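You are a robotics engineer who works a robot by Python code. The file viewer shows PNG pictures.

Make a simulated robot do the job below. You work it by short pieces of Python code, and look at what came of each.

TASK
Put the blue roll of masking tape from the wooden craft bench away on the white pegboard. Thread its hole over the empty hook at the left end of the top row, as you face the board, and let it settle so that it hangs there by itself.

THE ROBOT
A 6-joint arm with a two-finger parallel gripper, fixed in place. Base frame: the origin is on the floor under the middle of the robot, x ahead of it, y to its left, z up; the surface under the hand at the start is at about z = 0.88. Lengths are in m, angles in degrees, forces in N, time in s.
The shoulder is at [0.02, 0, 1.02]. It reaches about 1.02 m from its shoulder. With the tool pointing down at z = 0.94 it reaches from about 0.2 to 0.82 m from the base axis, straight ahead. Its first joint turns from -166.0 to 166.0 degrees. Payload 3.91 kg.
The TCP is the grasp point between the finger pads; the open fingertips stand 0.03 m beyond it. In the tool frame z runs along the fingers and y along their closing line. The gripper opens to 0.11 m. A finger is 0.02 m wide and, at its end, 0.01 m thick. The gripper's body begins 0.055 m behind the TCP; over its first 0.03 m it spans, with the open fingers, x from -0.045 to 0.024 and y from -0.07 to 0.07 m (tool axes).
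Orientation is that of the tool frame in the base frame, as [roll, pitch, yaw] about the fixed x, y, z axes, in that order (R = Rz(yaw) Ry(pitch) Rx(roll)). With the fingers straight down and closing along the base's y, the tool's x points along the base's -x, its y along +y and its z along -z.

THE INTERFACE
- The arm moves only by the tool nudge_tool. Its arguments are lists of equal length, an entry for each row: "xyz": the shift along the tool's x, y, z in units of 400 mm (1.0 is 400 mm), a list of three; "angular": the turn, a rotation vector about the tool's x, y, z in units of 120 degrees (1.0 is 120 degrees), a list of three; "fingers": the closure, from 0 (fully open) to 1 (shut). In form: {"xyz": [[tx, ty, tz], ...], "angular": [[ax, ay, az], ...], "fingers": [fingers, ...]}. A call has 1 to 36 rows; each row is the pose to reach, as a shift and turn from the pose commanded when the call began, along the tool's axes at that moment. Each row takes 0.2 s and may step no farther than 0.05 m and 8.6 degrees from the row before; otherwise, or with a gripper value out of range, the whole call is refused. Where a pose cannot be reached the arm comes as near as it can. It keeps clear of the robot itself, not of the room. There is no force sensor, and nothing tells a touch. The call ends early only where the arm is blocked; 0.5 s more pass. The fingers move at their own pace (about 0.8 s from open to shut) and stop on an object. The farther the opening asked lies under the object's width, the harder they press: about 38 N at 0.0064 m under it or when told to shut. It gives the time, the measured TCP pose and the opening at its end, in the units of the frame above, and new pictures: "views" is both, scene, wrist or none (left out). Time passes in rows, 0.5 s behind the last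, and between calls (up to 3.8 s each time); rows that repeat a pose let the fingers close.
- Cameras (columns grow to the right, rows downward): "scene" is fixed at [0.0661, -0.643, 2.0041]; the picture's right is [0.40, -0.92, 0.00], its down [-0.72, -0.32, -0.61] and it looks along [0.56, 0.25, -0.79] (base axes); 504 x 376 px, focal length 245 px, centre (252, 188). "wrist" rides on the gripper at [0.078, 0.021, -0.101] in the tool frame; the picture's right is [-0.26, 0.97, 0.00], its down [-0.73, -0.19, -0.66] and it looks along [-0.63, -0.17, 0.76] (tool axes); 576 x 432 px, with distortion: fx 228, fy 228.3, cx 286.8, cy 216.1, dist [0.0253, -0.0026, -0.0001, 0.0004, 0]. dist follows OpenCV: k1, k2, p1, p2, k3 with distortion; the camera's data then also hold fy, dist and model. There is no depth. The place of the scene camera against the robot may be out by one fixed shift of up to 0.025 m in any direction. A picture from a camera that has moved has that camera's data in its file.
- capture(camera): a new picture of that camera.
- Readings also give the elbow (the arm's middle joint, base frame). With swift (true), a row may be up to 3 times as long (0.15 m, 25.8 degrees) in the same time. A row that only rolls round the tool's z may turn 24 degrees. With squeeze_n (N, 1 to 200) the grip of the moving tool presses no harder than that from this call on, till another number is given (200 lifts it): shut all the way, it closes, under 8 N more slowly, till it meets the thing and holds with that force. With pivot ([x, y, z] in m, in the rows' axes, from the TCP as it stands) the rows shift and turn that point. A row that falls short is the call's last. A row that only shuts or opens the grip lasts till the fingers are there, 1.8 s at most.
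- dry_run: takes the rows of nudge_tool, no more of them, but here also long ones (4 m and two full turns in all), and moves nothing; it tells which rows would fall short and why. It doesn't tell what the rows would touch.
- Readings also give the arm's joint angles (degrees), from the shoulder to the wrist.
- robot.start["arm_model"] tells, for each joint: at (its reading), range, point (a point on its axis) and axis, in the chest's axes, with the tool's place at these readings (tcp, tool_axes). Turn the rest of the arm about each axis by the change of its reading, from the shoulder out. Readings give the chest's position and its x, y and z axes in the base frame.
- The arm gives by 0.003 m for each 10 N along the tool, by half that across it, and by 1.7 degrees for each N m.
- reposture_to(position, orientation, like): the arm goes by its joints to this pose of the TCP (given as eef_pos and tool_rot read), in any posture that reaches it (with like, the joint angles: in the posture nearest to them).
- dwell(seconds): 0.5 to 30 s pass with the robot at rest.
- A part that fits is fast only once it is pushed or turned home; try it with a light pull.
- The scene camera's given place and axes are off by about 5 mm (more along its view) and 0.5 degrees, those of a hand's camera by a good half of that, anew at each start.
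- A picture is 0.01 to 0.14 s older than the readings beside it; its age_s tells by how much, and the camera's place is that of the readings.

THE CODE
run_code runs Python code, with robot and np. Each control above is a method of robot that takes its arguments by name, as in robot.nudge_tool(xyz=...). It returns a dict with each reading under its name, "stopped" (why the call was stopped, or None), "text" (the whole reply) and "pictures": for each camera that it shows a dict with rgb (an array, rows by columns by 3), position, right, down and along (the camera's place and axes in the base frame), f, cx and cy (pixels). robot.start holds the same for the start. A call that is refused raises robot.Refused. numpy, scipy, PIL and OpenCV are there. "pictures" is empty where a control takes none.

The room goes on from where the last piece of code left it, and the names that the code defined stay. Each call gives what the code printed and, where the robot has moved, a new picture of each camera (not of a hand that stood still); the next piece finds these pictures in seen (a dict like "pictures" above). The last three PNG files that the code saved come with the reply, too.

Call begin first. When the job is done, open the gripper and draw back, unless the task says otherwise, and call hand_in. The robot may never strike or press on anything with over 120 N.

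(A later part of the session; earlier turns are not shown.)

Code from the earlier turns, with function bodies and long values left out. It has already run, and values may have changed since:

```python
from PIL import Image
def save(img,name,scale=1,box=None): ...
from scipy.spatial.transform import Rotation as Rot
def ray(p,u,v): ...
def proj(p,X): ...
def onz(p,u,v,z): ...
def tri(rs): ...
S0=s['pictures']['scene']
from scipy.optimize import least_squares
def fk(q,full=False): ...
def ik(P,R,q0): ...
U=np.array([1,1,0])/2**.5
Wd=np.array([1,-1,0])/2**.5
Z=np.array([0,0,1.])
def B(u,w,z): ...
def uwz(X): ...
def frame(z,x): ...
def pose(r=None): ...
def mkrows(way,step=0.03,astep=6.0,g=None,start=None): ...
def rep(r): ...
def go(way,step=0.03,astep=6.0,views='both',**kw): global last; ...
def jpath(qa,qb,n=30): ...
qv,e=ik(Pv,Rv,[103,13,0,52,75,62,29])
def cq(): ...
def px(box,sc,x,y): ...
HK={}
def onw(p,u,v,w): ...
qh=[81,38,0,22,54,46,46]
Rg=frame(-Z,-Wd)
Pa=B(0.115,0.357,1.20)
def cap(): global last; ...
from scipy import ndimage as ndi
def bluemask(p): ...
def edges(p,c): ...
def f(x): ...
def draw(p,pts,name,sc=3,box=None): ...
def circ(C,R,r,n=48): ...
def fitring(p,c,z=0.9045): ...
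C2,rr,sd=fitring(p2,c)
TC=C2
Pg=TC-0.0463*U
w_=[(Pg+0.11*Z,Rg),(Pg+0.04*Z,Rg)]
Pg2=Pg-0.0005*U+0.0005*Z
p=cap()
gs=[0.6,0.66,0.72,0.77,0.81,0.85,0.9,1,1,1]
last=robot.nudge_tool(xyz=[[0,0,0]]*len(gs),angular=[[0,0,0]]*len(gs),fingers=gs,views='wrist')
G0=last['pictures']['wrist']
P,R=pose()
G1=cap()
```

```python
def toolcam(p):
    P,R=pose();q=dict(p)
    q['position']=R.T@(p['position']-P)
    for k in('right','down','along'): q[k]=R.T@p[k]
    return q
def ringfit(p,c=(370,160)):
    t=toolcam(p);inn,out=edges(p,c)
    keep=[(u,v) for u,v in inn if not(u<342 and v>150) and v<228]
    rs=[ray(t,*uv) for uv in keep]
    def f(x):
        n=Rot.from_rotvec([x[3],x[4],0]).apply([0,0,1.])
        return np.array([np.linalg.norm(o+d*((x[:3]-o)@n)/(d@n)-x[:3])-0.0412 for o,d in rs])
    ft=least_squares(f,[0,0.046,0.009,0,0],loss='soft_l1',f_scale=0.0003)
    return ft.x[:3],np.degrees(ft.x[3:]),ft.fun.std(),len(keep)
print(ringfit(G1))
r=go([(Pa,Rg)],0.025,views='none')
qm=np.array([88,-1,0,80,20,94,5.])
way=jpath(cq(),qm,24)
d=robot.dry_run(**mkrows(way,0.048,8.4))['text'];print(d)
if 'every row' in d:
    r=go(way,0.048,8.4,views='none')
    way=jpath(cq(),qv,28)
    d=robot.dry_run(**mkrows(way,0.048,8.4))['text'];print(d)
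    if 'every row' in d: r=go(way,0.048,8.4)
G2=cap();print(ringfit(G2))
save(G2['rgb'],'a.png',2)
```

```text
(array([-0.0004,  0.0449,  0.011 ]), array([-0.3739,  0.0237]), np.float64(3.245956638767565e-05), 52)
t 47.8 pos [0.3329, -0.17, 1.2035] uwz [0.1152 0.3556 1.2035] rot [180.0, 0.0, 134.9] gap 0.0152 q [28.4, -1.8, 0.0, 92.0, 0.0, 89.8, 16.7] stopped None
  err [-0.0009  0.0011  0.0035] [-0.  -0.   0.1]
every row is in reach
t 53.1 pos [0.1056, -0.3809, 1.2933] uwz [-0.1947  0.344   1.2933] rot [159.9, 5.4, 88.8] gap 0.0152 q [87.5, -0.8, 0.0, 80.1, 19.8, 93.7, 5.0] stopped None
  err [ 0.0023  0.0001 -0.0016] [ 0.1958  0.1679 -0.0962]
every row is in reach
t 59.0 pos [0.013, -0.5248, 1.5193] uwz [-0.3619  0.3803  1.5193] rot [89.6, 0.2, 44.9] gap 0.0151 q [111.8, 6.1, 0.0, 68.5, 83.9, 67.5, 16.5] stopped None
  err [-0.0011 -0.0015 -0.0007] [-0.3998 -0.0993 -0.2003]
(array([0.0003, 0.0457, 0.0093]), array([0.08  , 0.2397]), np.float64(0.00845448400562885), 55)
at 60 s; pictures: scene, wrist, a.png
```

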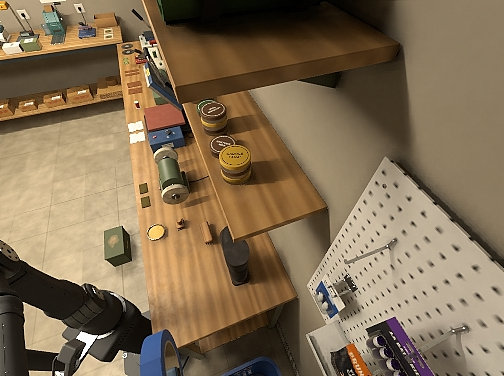

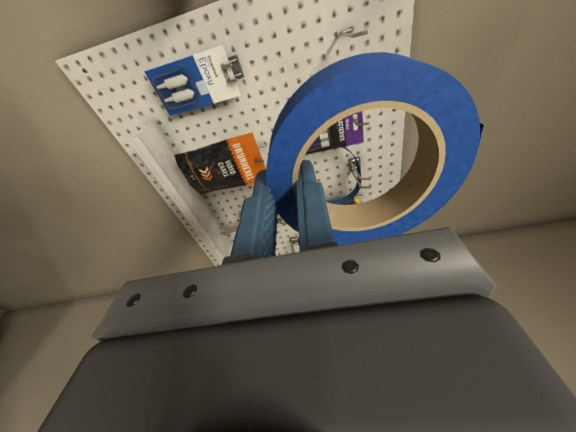

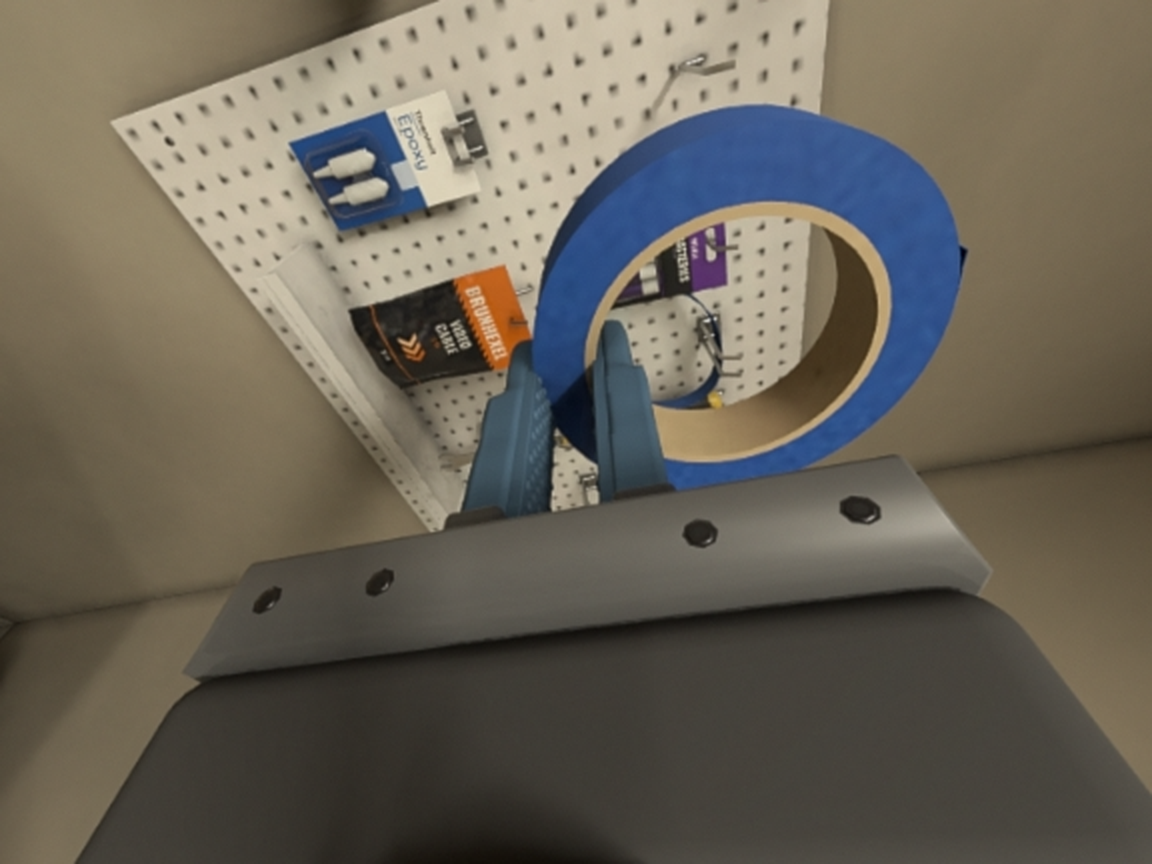

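```python
RC=np.array([0,0.0453,0.022])
def ori(yaw,pitch):
    zt=np.cos(np.radians(pitch))*(np.cos(np.radians(yaw))*Wd-np.sin(np.radians(yaw))*U)+np.sin(np.radians(pitch))*Z
    return frame(zt,U)
def ringpose(w,z,yaw=6,pitch=3,u=-0.3292):
    R=ori(yaw,pitch);return (B(u,w,z)-R@RC,R)
for a in [(0.645,1.623),(0.74,1.623),(0.74,1.615),(0.74,1.59,0,0)]:
    print(a,ik(*ringpose(*a),qh))
way=[ringpose(0.55,1.623),ringpose(0.645,1.623)]
d=robot.dry_run(**mkrows(way+[ringpose(0.74,1.623),ringpose(0.74,1.59,0,0)],0.02))['text'];print(d)
def status():
    P,R=pose();C=P+R@RC;print('ring centre uwz',uwz(C))
    for n in('tip','knee','root'): print(' ',n,'in ring frame',R.T@(HK[n]-C))
if 'every row' in d:
    r=go(way,0.015)
    p=cap();status()
    draw(p,[HK[n] for n in HK],'a.png',3,(200,30,520,280))
    save(r['pictures']['scene']['rgb'],'b.png',5,(220,170,440,360))
```

```text
(0.645, 1.623) (array([83.1007, 24.4606,  0.    , 39.1096, 58.1446, 38.6636, 40.701 ]), 1.1948419388288328e-14)
(0.74, 1.623) (array([77.4563, 41.2118,  0.    , 12.9027, 42.7222, 40.9732, 56.9143]), 1.0380752727041873e-10)
(0.74, 1.615) (array([77.4562, 39.8092,  0.    , 16.6441, 44.639 , 39.2814, 54.408 ]), 5.647881916800725e-10)
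(0.74, 1.59, 0, 0) (array([79.547 , 40.5508,  0.    , 17.5218, 52.4655, 45.6492, 47.6948]), 1.0384491533643029e-12)
every row is in reach
t 63.6 pos [0.2112, -0.674, 1.5759] uwz [-0.3272  0.6259  1.5759] rot [87.1, -0.4, 38.9] gap 0.0151 q [83.1, 24.4, 0.0, 39.1, 57.7, 38.7, 41.2] stopped None
  err [ 0.     -0.0005 -0.0007] [ 0.0993 -0.1207  0.0792]
ring centre uwz [-0.3297  0.6453  1.6223]
  tip in ring frame [0.0051 0.0199 0.0439]
  knee in ring frame [0.0059 0.0013 0.0515]
  root in ring frame [ 0.0145 -0.0066  0.1271]
at 64 s; pictures: scene, wrist, a.png, b.png
```

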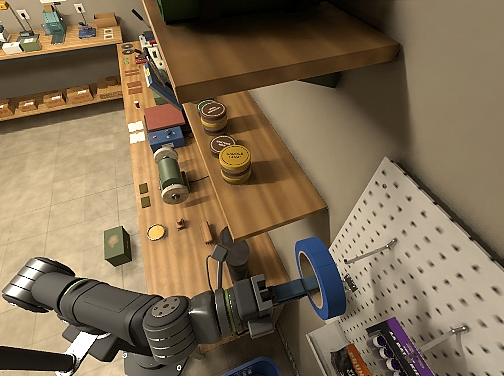

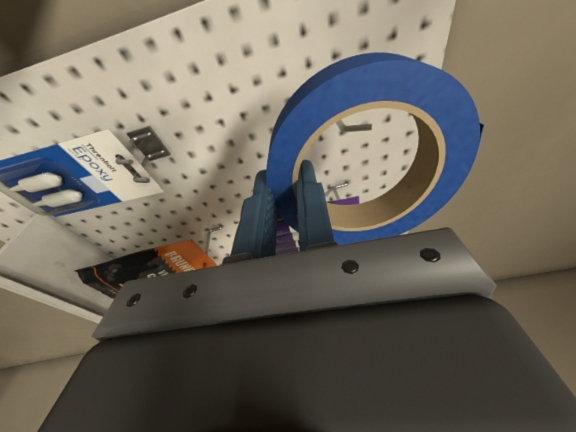

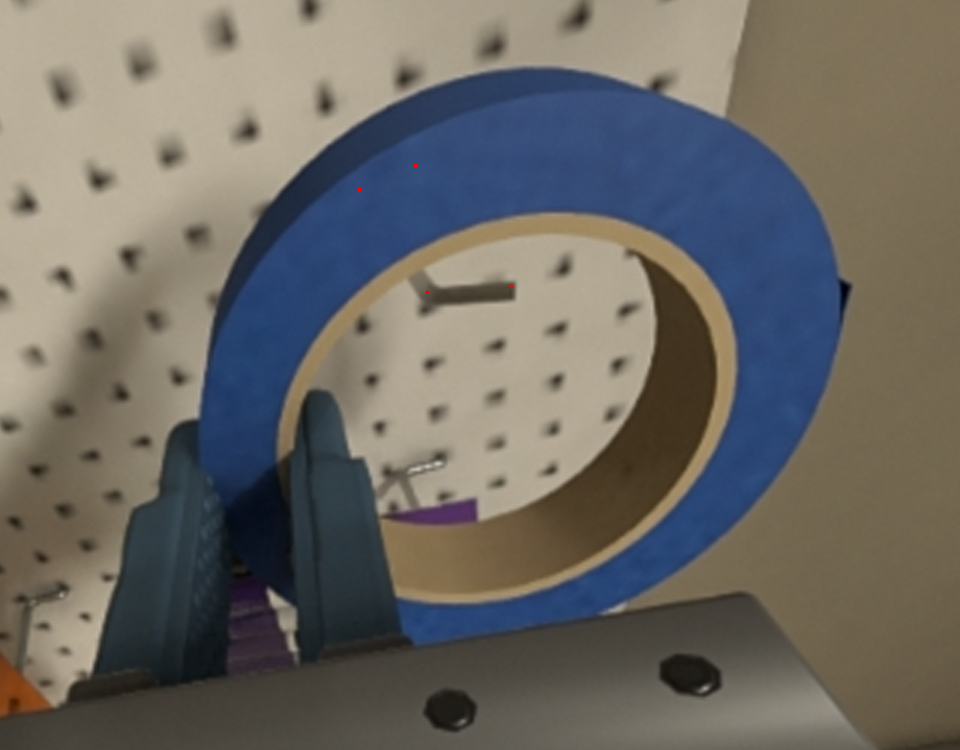

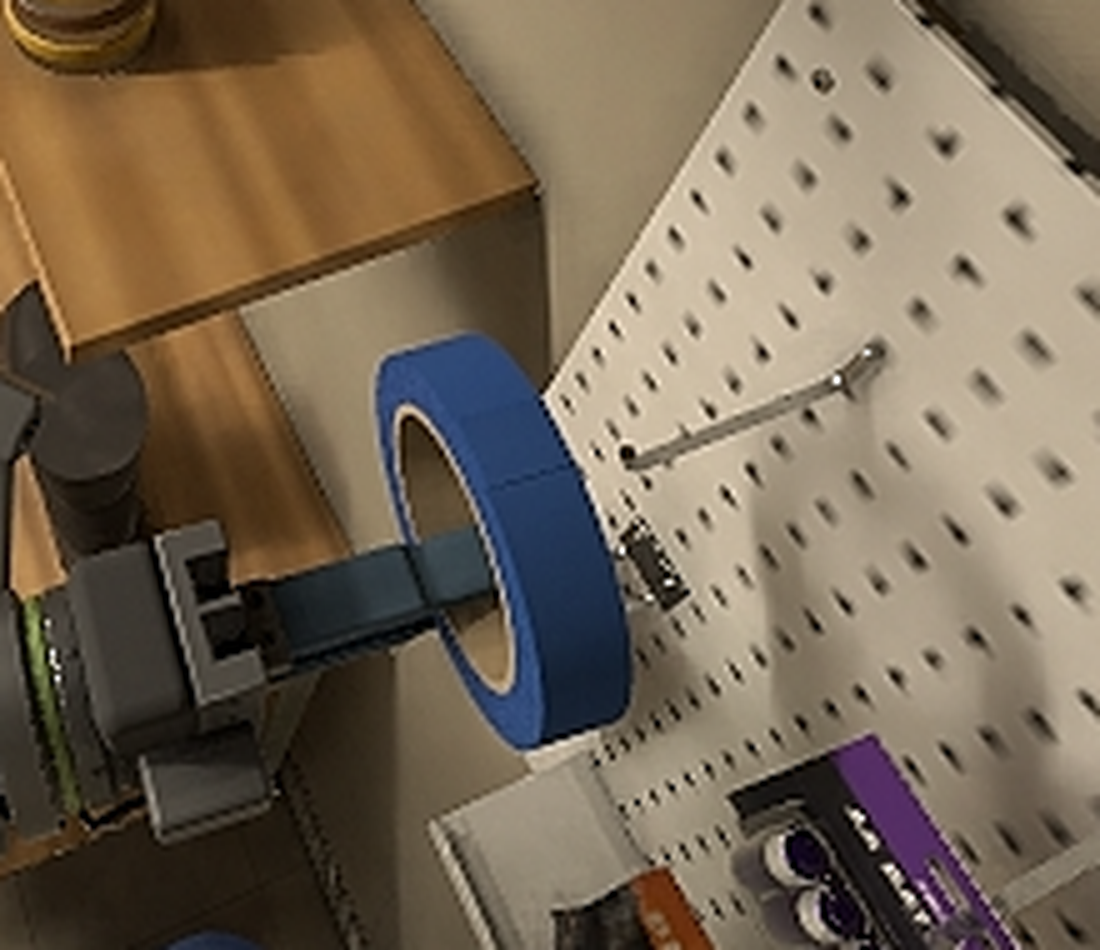

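```python
r=go([ringpose(0.695,1.623)],0.007)
p=cap();status()
draw(p,[HK[n] for n in HK],'a.png',3,(200,30,520,280))
save(r['pictures']['scene']['rgb'],'b.png',5,(220,170,440,360))
```

```text
t 66.1 pos [0.2449, -0.7075, 1.5769] uwz [-0.3271  0.6734  1.5769] rot [86.8, -0.3, 39.4] gap 0.0151 q [80.1, 31.9, 0.0, 28.3, 51.9, 38.6, 47.2] stopped None
  err [-0.0016  0.0013  0.0003] [-0.1979  0.3837  0.006 ]
ring centre uwz [-0.3293  0.6927  1.6233]
  tip in ring frame [-0.0004  0.0213 -0.0031]
  knee in ring frame [0.0004 0.0027 0.0044]
  root in ring frame [ 0.0083 -0.0055  0.08  ]
at 67 s; pictures: scene, wrist, a.png, b.png
```

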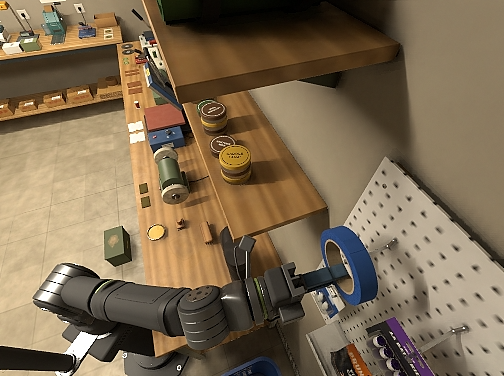

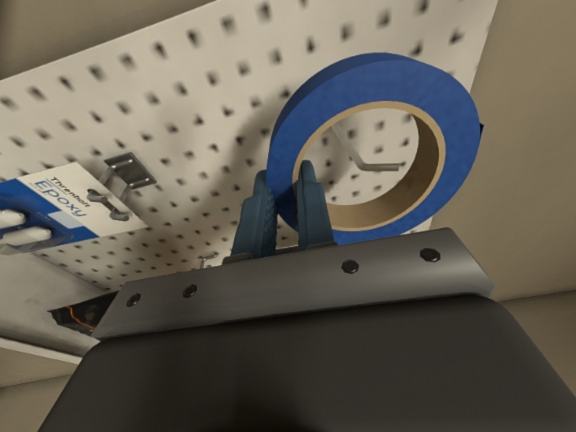

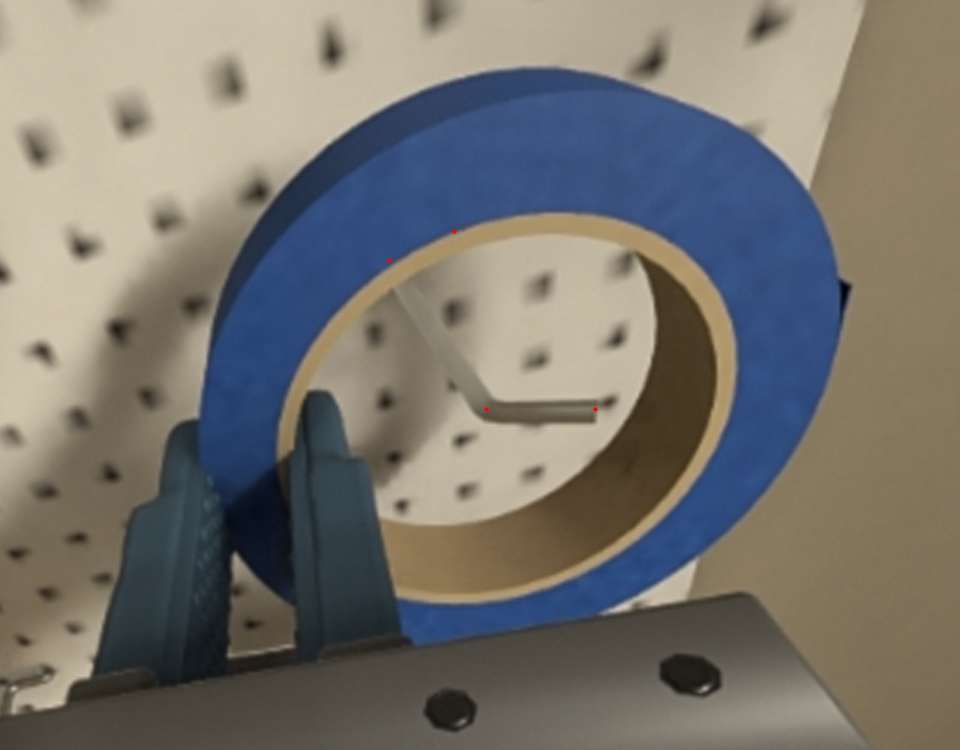

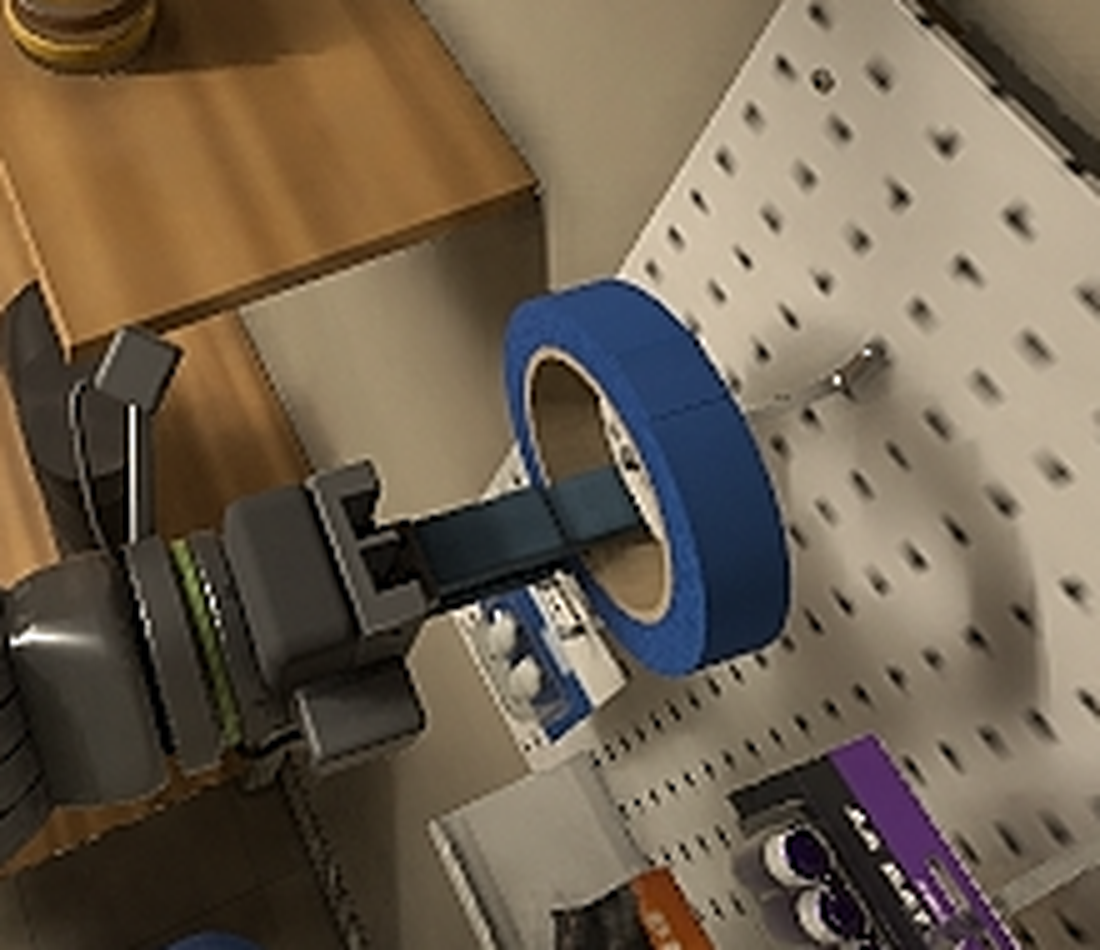

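```python
r=go([ringpose(0.72,1.621),ringpose(0.738,1.61,4,2),ringpose(0.742,1.595,0,0)],0.006,1.0)
p=cap();status()
draw(p,[HK[n] for n in HK],'a.png',3,(200,30,520,280))
save(r['pictures']['scene']['rgb'],'b.png',5,(220,170,440,360))
```

```text
t 69.7 pos [0.2779, -0.7432, 1.5494] uwz [-0.329   0.722   1.5494] rot [90.2, -0.5, 44.9] gap 0.0151 q [79.2, 42.3, 0.0, 13.5, 50.0, 46.9, 51.0] stopped None
  err [ 0.0016 -0.0013 -0.0003] [ 0.1996 -0.0991  0.5002]
ring centre uwz [-0.3293  0.7442  1.5948]
  tip in ring frame [ 0.0003  0.0494 -0.056 ]
  knee in ring frame [ 0.0001  0.0312 -0.0474]
  root in ring frame [0.0008 0.0275 0.029 ]
at 70 s; pictures: scene, wrist, a.png, b.png
```

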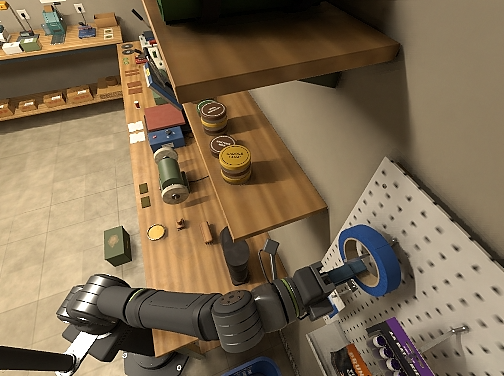

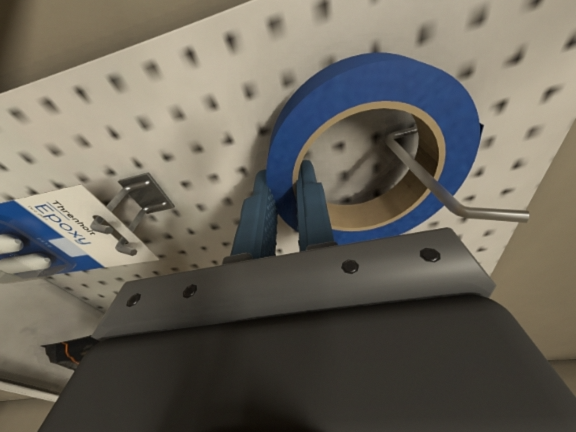

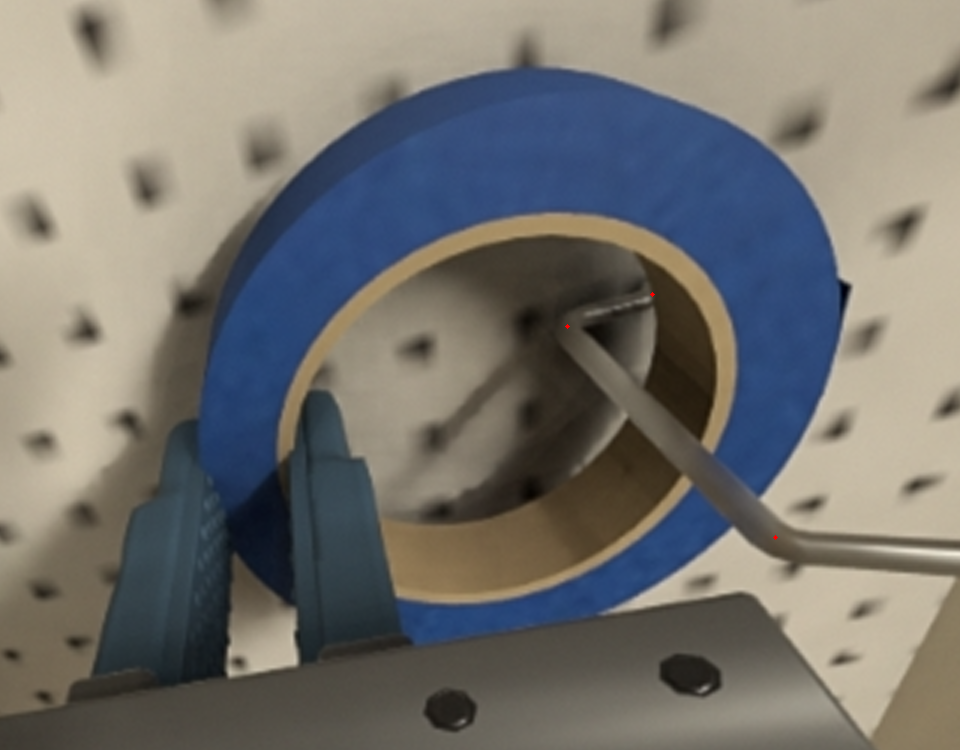

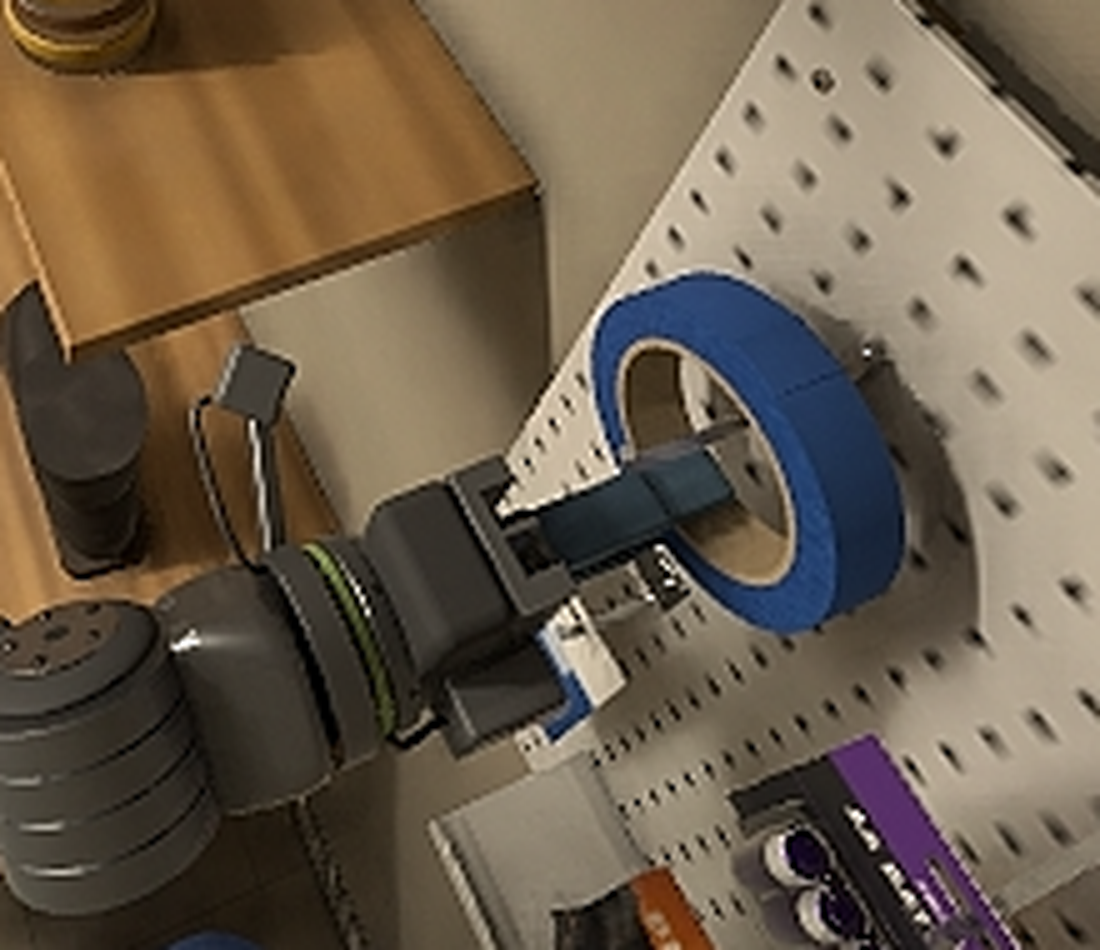

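```python
P,R=pose()
r=go([(P-0.004*Z,R)],0.002,views='none');status()
gs=[0.86,0.83,0.80,0.77,0.74,0.71,0.68,0.65,0.62,0.62,0.62]
last=robot.nudge_tool(xyz=[[0,0,0]]*len(gs),angular=[[0,0,0]]*len(gs),fingers=gs,views='both');rep(last)
grip=0.62
robot.dwell(seconds=1.5)
p=cap()
draw(p,[HK[n] for n in HK],'a.png',3,(200,30,540,280))
save(robot.capture(camera='scene')['pictures']['scene']['rgb'],'b.png',5,(220,170,440,360))
```

```text
t 71.2 pos [0.278, -0.7433, 1.5463] uwz [-0.329   0.7222  1.5463] rot [90.2, -0.5, 44.9] gap 0.0151 q [79.2, 41.5, 0.0, 15.6, 51.0, 46.1, 49.7] stopped None
  err [ 0.     -0.0002  0.0007] [0. 0. 0.]
ring centre uwz [-0.3295  0.7443  1.5915]
  tip in ring frame [ 0.0004  0.0527 -0.0561]
  knee in ring frame [ 0.0003  0.0345 -0.0475]
  root in ring frame [0.0009 0.0308 0.0289]
t 73.7 pos [0.2779, -0.7434, 1.5464] uwz [-0.3292  0.7222  1.5464] rot [90.3, -0.5, 44.9] gap 0.0415 q [79.2, 41.5, 0.0, 15.5, 50.9, 46.1, 49.8] stopped None
at 76 s; pictures: scene, wrist, a.png, b.png
```

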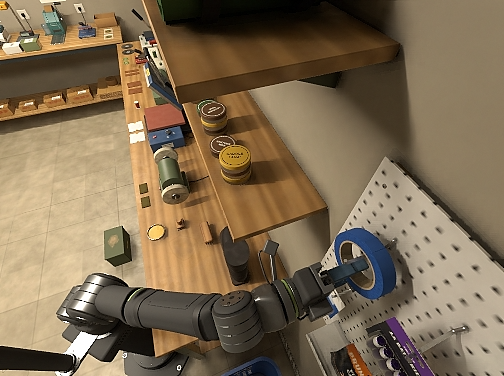

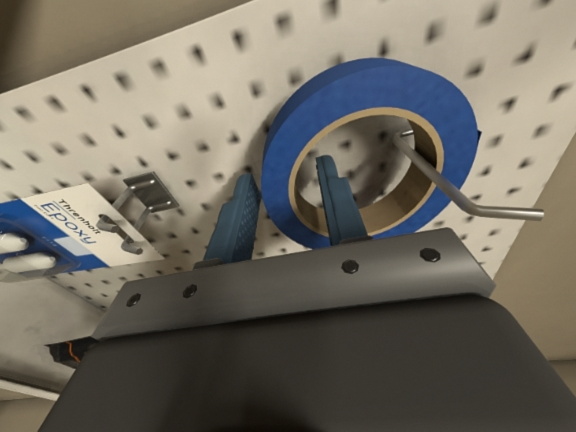

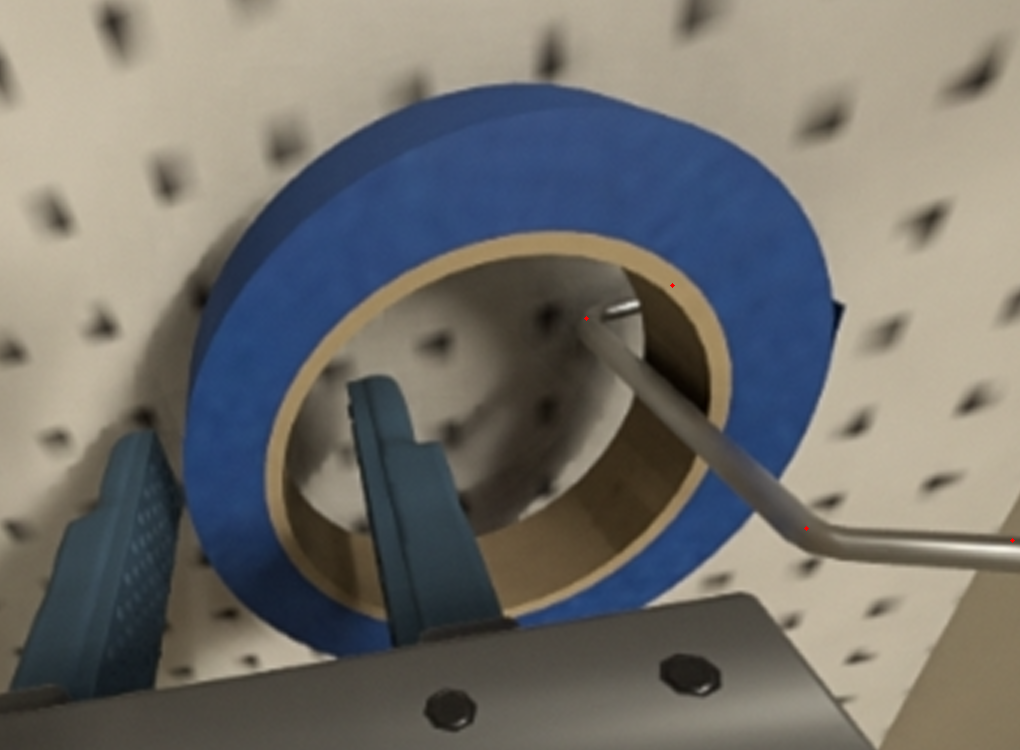

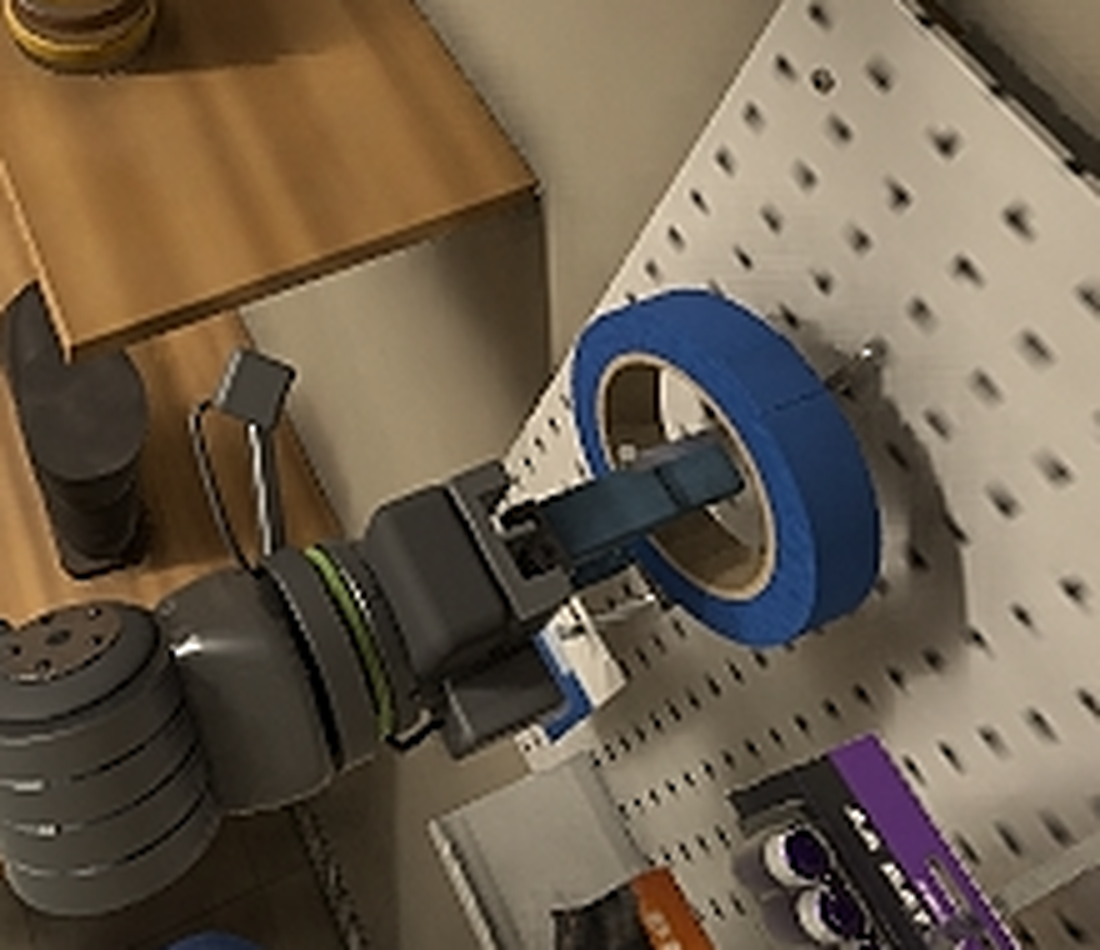

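```python
P,R=pose()
r=go([(P-0.05*Wd-0.002*Z,R)],0.006,views='none')
r=go([(P-0.18*Wd-0.002*Z,R)],0.015,views='none')
grip=0.0
P,R=pose()
r=go([(B(-0.30,0.46,1.57),R)],0.015)
A=cap();robot.dwell(seconds=5);A2=cap()
def fitw(p):
    c=proj(p,B(-0.329,0.73,1.588))[0];inn,out=edges(p,c);rs=[ray(p,*uv) for uv in inn]
    def f(x): return np.array([np.linalg.norm(o+d*((x-o)@Wd)/(d@Wd)-x)-0.0412 for o,d in rs])
    ft=least_squares(f,B(-0.329,0.73,1.588),loss='soft_l1',f_scale=0.0005);return uwz(ft.x)
print(fitw(A),fitw(A2))
save(A2['rgb'],'a.png',2)
Sf=robot.capture(camera='scene')['pictures']['scene']
Image.fromarray(np.hstack([S0['rgb'][80:376,120:504],Sf['rgb'][80:376,120:504]])).resize((1920,740),Image.LANCZOS).save('b.png')
```

```text
t 78.0 pos [0.2423, -0.7065, 1.5429] uwz [-0.3282  0.6709  1.5429] rot [90.3, -0.5, 44.9] gap 0.0415 q [82.0, 31.7, 0.0, 31.9, 59.0, 44.4, 40.3] stopped None
  err [-0.0002  0.0015 -0.0015] [0. 0. 0.]
t 80.2 pos [0.1522, -0.6169, 1.5435] uwz [-0.3286  0.5438  1.5435] rot [90.2, -0.5, 44.9] gap 0.0415 q [91.6, 15.9, 0.0, 53.5, 71.2, 49.9, 28.0] stopped None
  err [ 0.0016 -0.0008 -0.0009] [-0.1  0.  -0. ]
t 82.1 pos [0.1144, -0.5375, 1.5711] uwz [-0.2992  0.461   1.5711] rot [90.2, -0.5, 44.9] gap 0.1099 q [97.4, 6.3, 0.0, 60.4, 72.7, 55.8, 29.1] stopped None
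  err [ 0.0013 -0.0001  0.0011] [0. 0. 0.]
[-0.3276  0.7226  1.5906] [-0.3274  0.7217  1.5905]
at 88 s; pictures: scene, wrist, a.png, b.png
```

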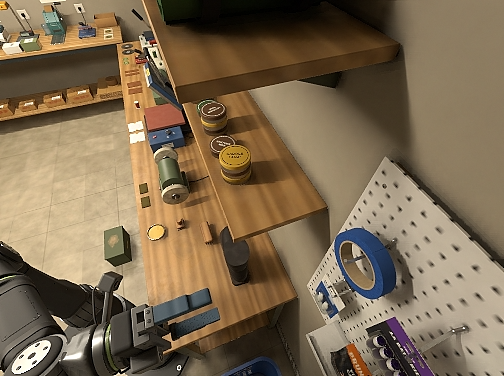

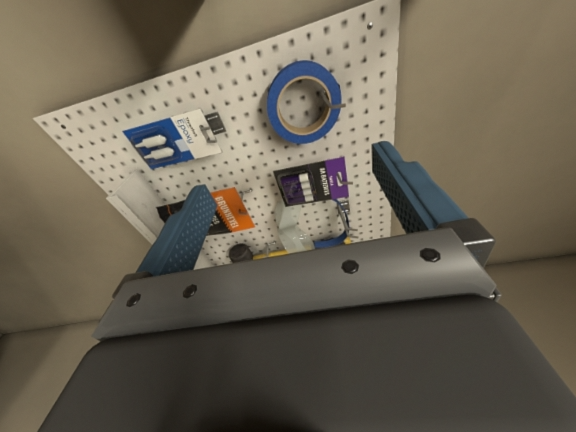

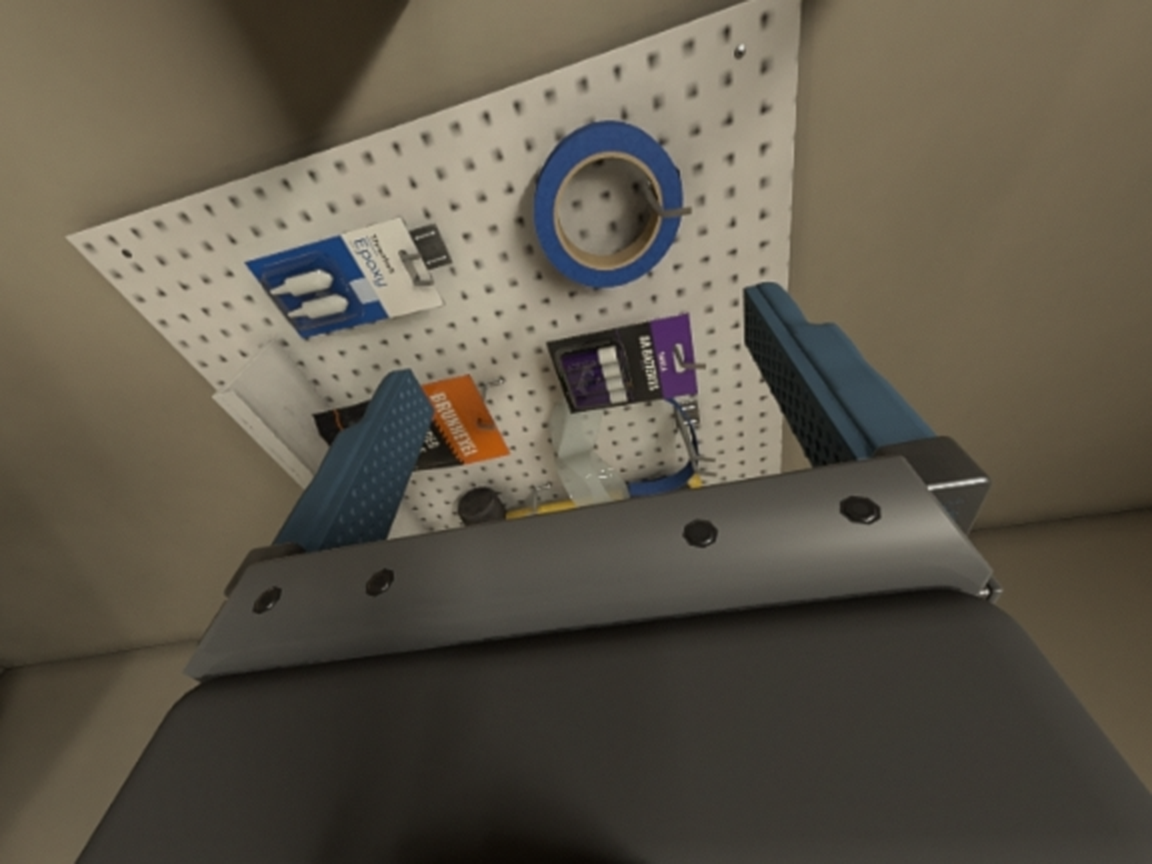

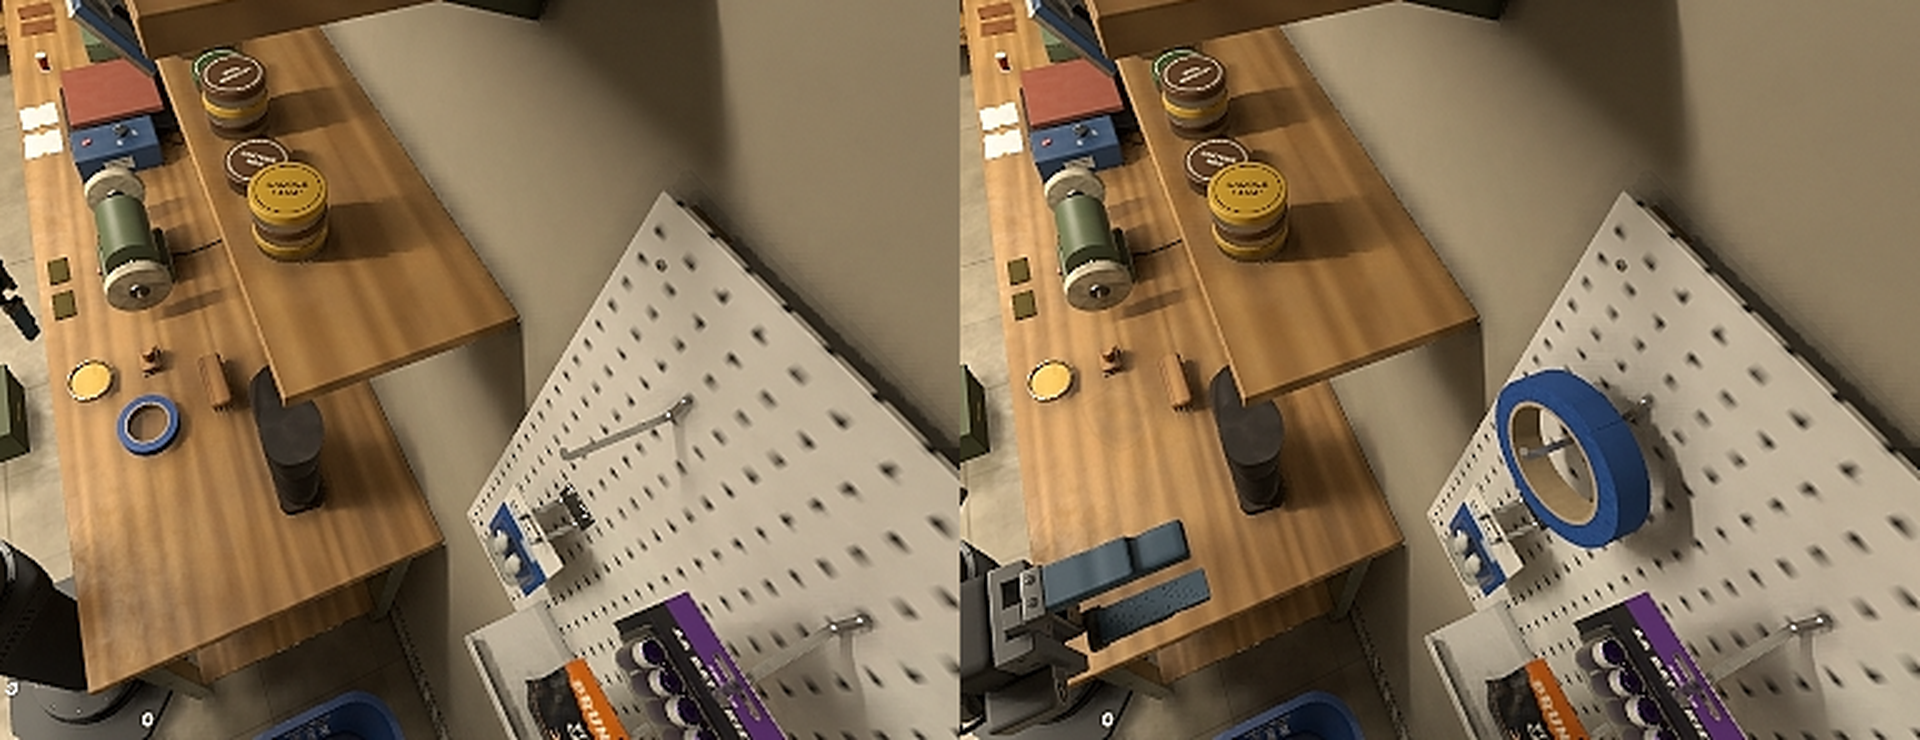

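```python
last=robot.dwell(seconds=5)
for i in range(5):
    p=robot.capture(camera='scene')['pictures']['scene'];m=bluemask(p)[220:305,330:405]
    lab,n=ndi.label(m);k=np.argmax(np.bincount(lab.ravel())[1:])+1
    print(np.round(ndi.center_of_mass(lab==k),2),(lab==k).sum())
    last=robot.dwell(seconds=0.6)
rep(last)
```

```text
[38.16 36.17] 1480
[38.18 36.13] 1479
[38.08 35.99] 1472
[38.19 36.16] 1481
[38.21 36.12] 1477
t 96.1 pos [0.1135, -0.5368, 1.5724] uwz [-0.2993  0.4598  1.5724] rot [90.2, -0.2, 44.8] gap 0.1099 q [97.5, 6.2, 0.0, 60.4, 72.8, 55.9, 29.1] stopped None
at 96 s; pictures: scene, wrist
```

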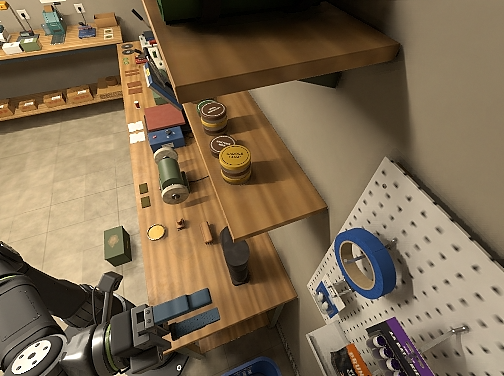

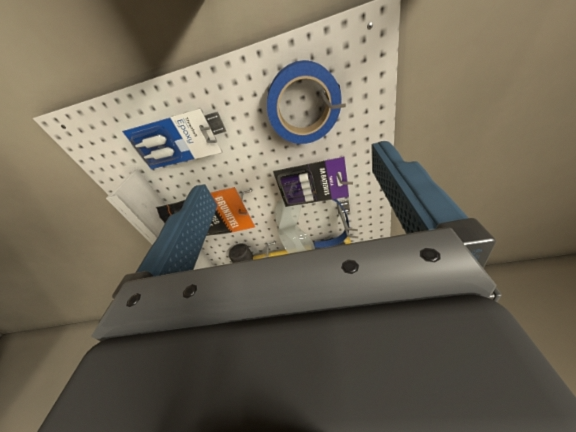

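Request:
hand_in()

```text
Handed in.
```

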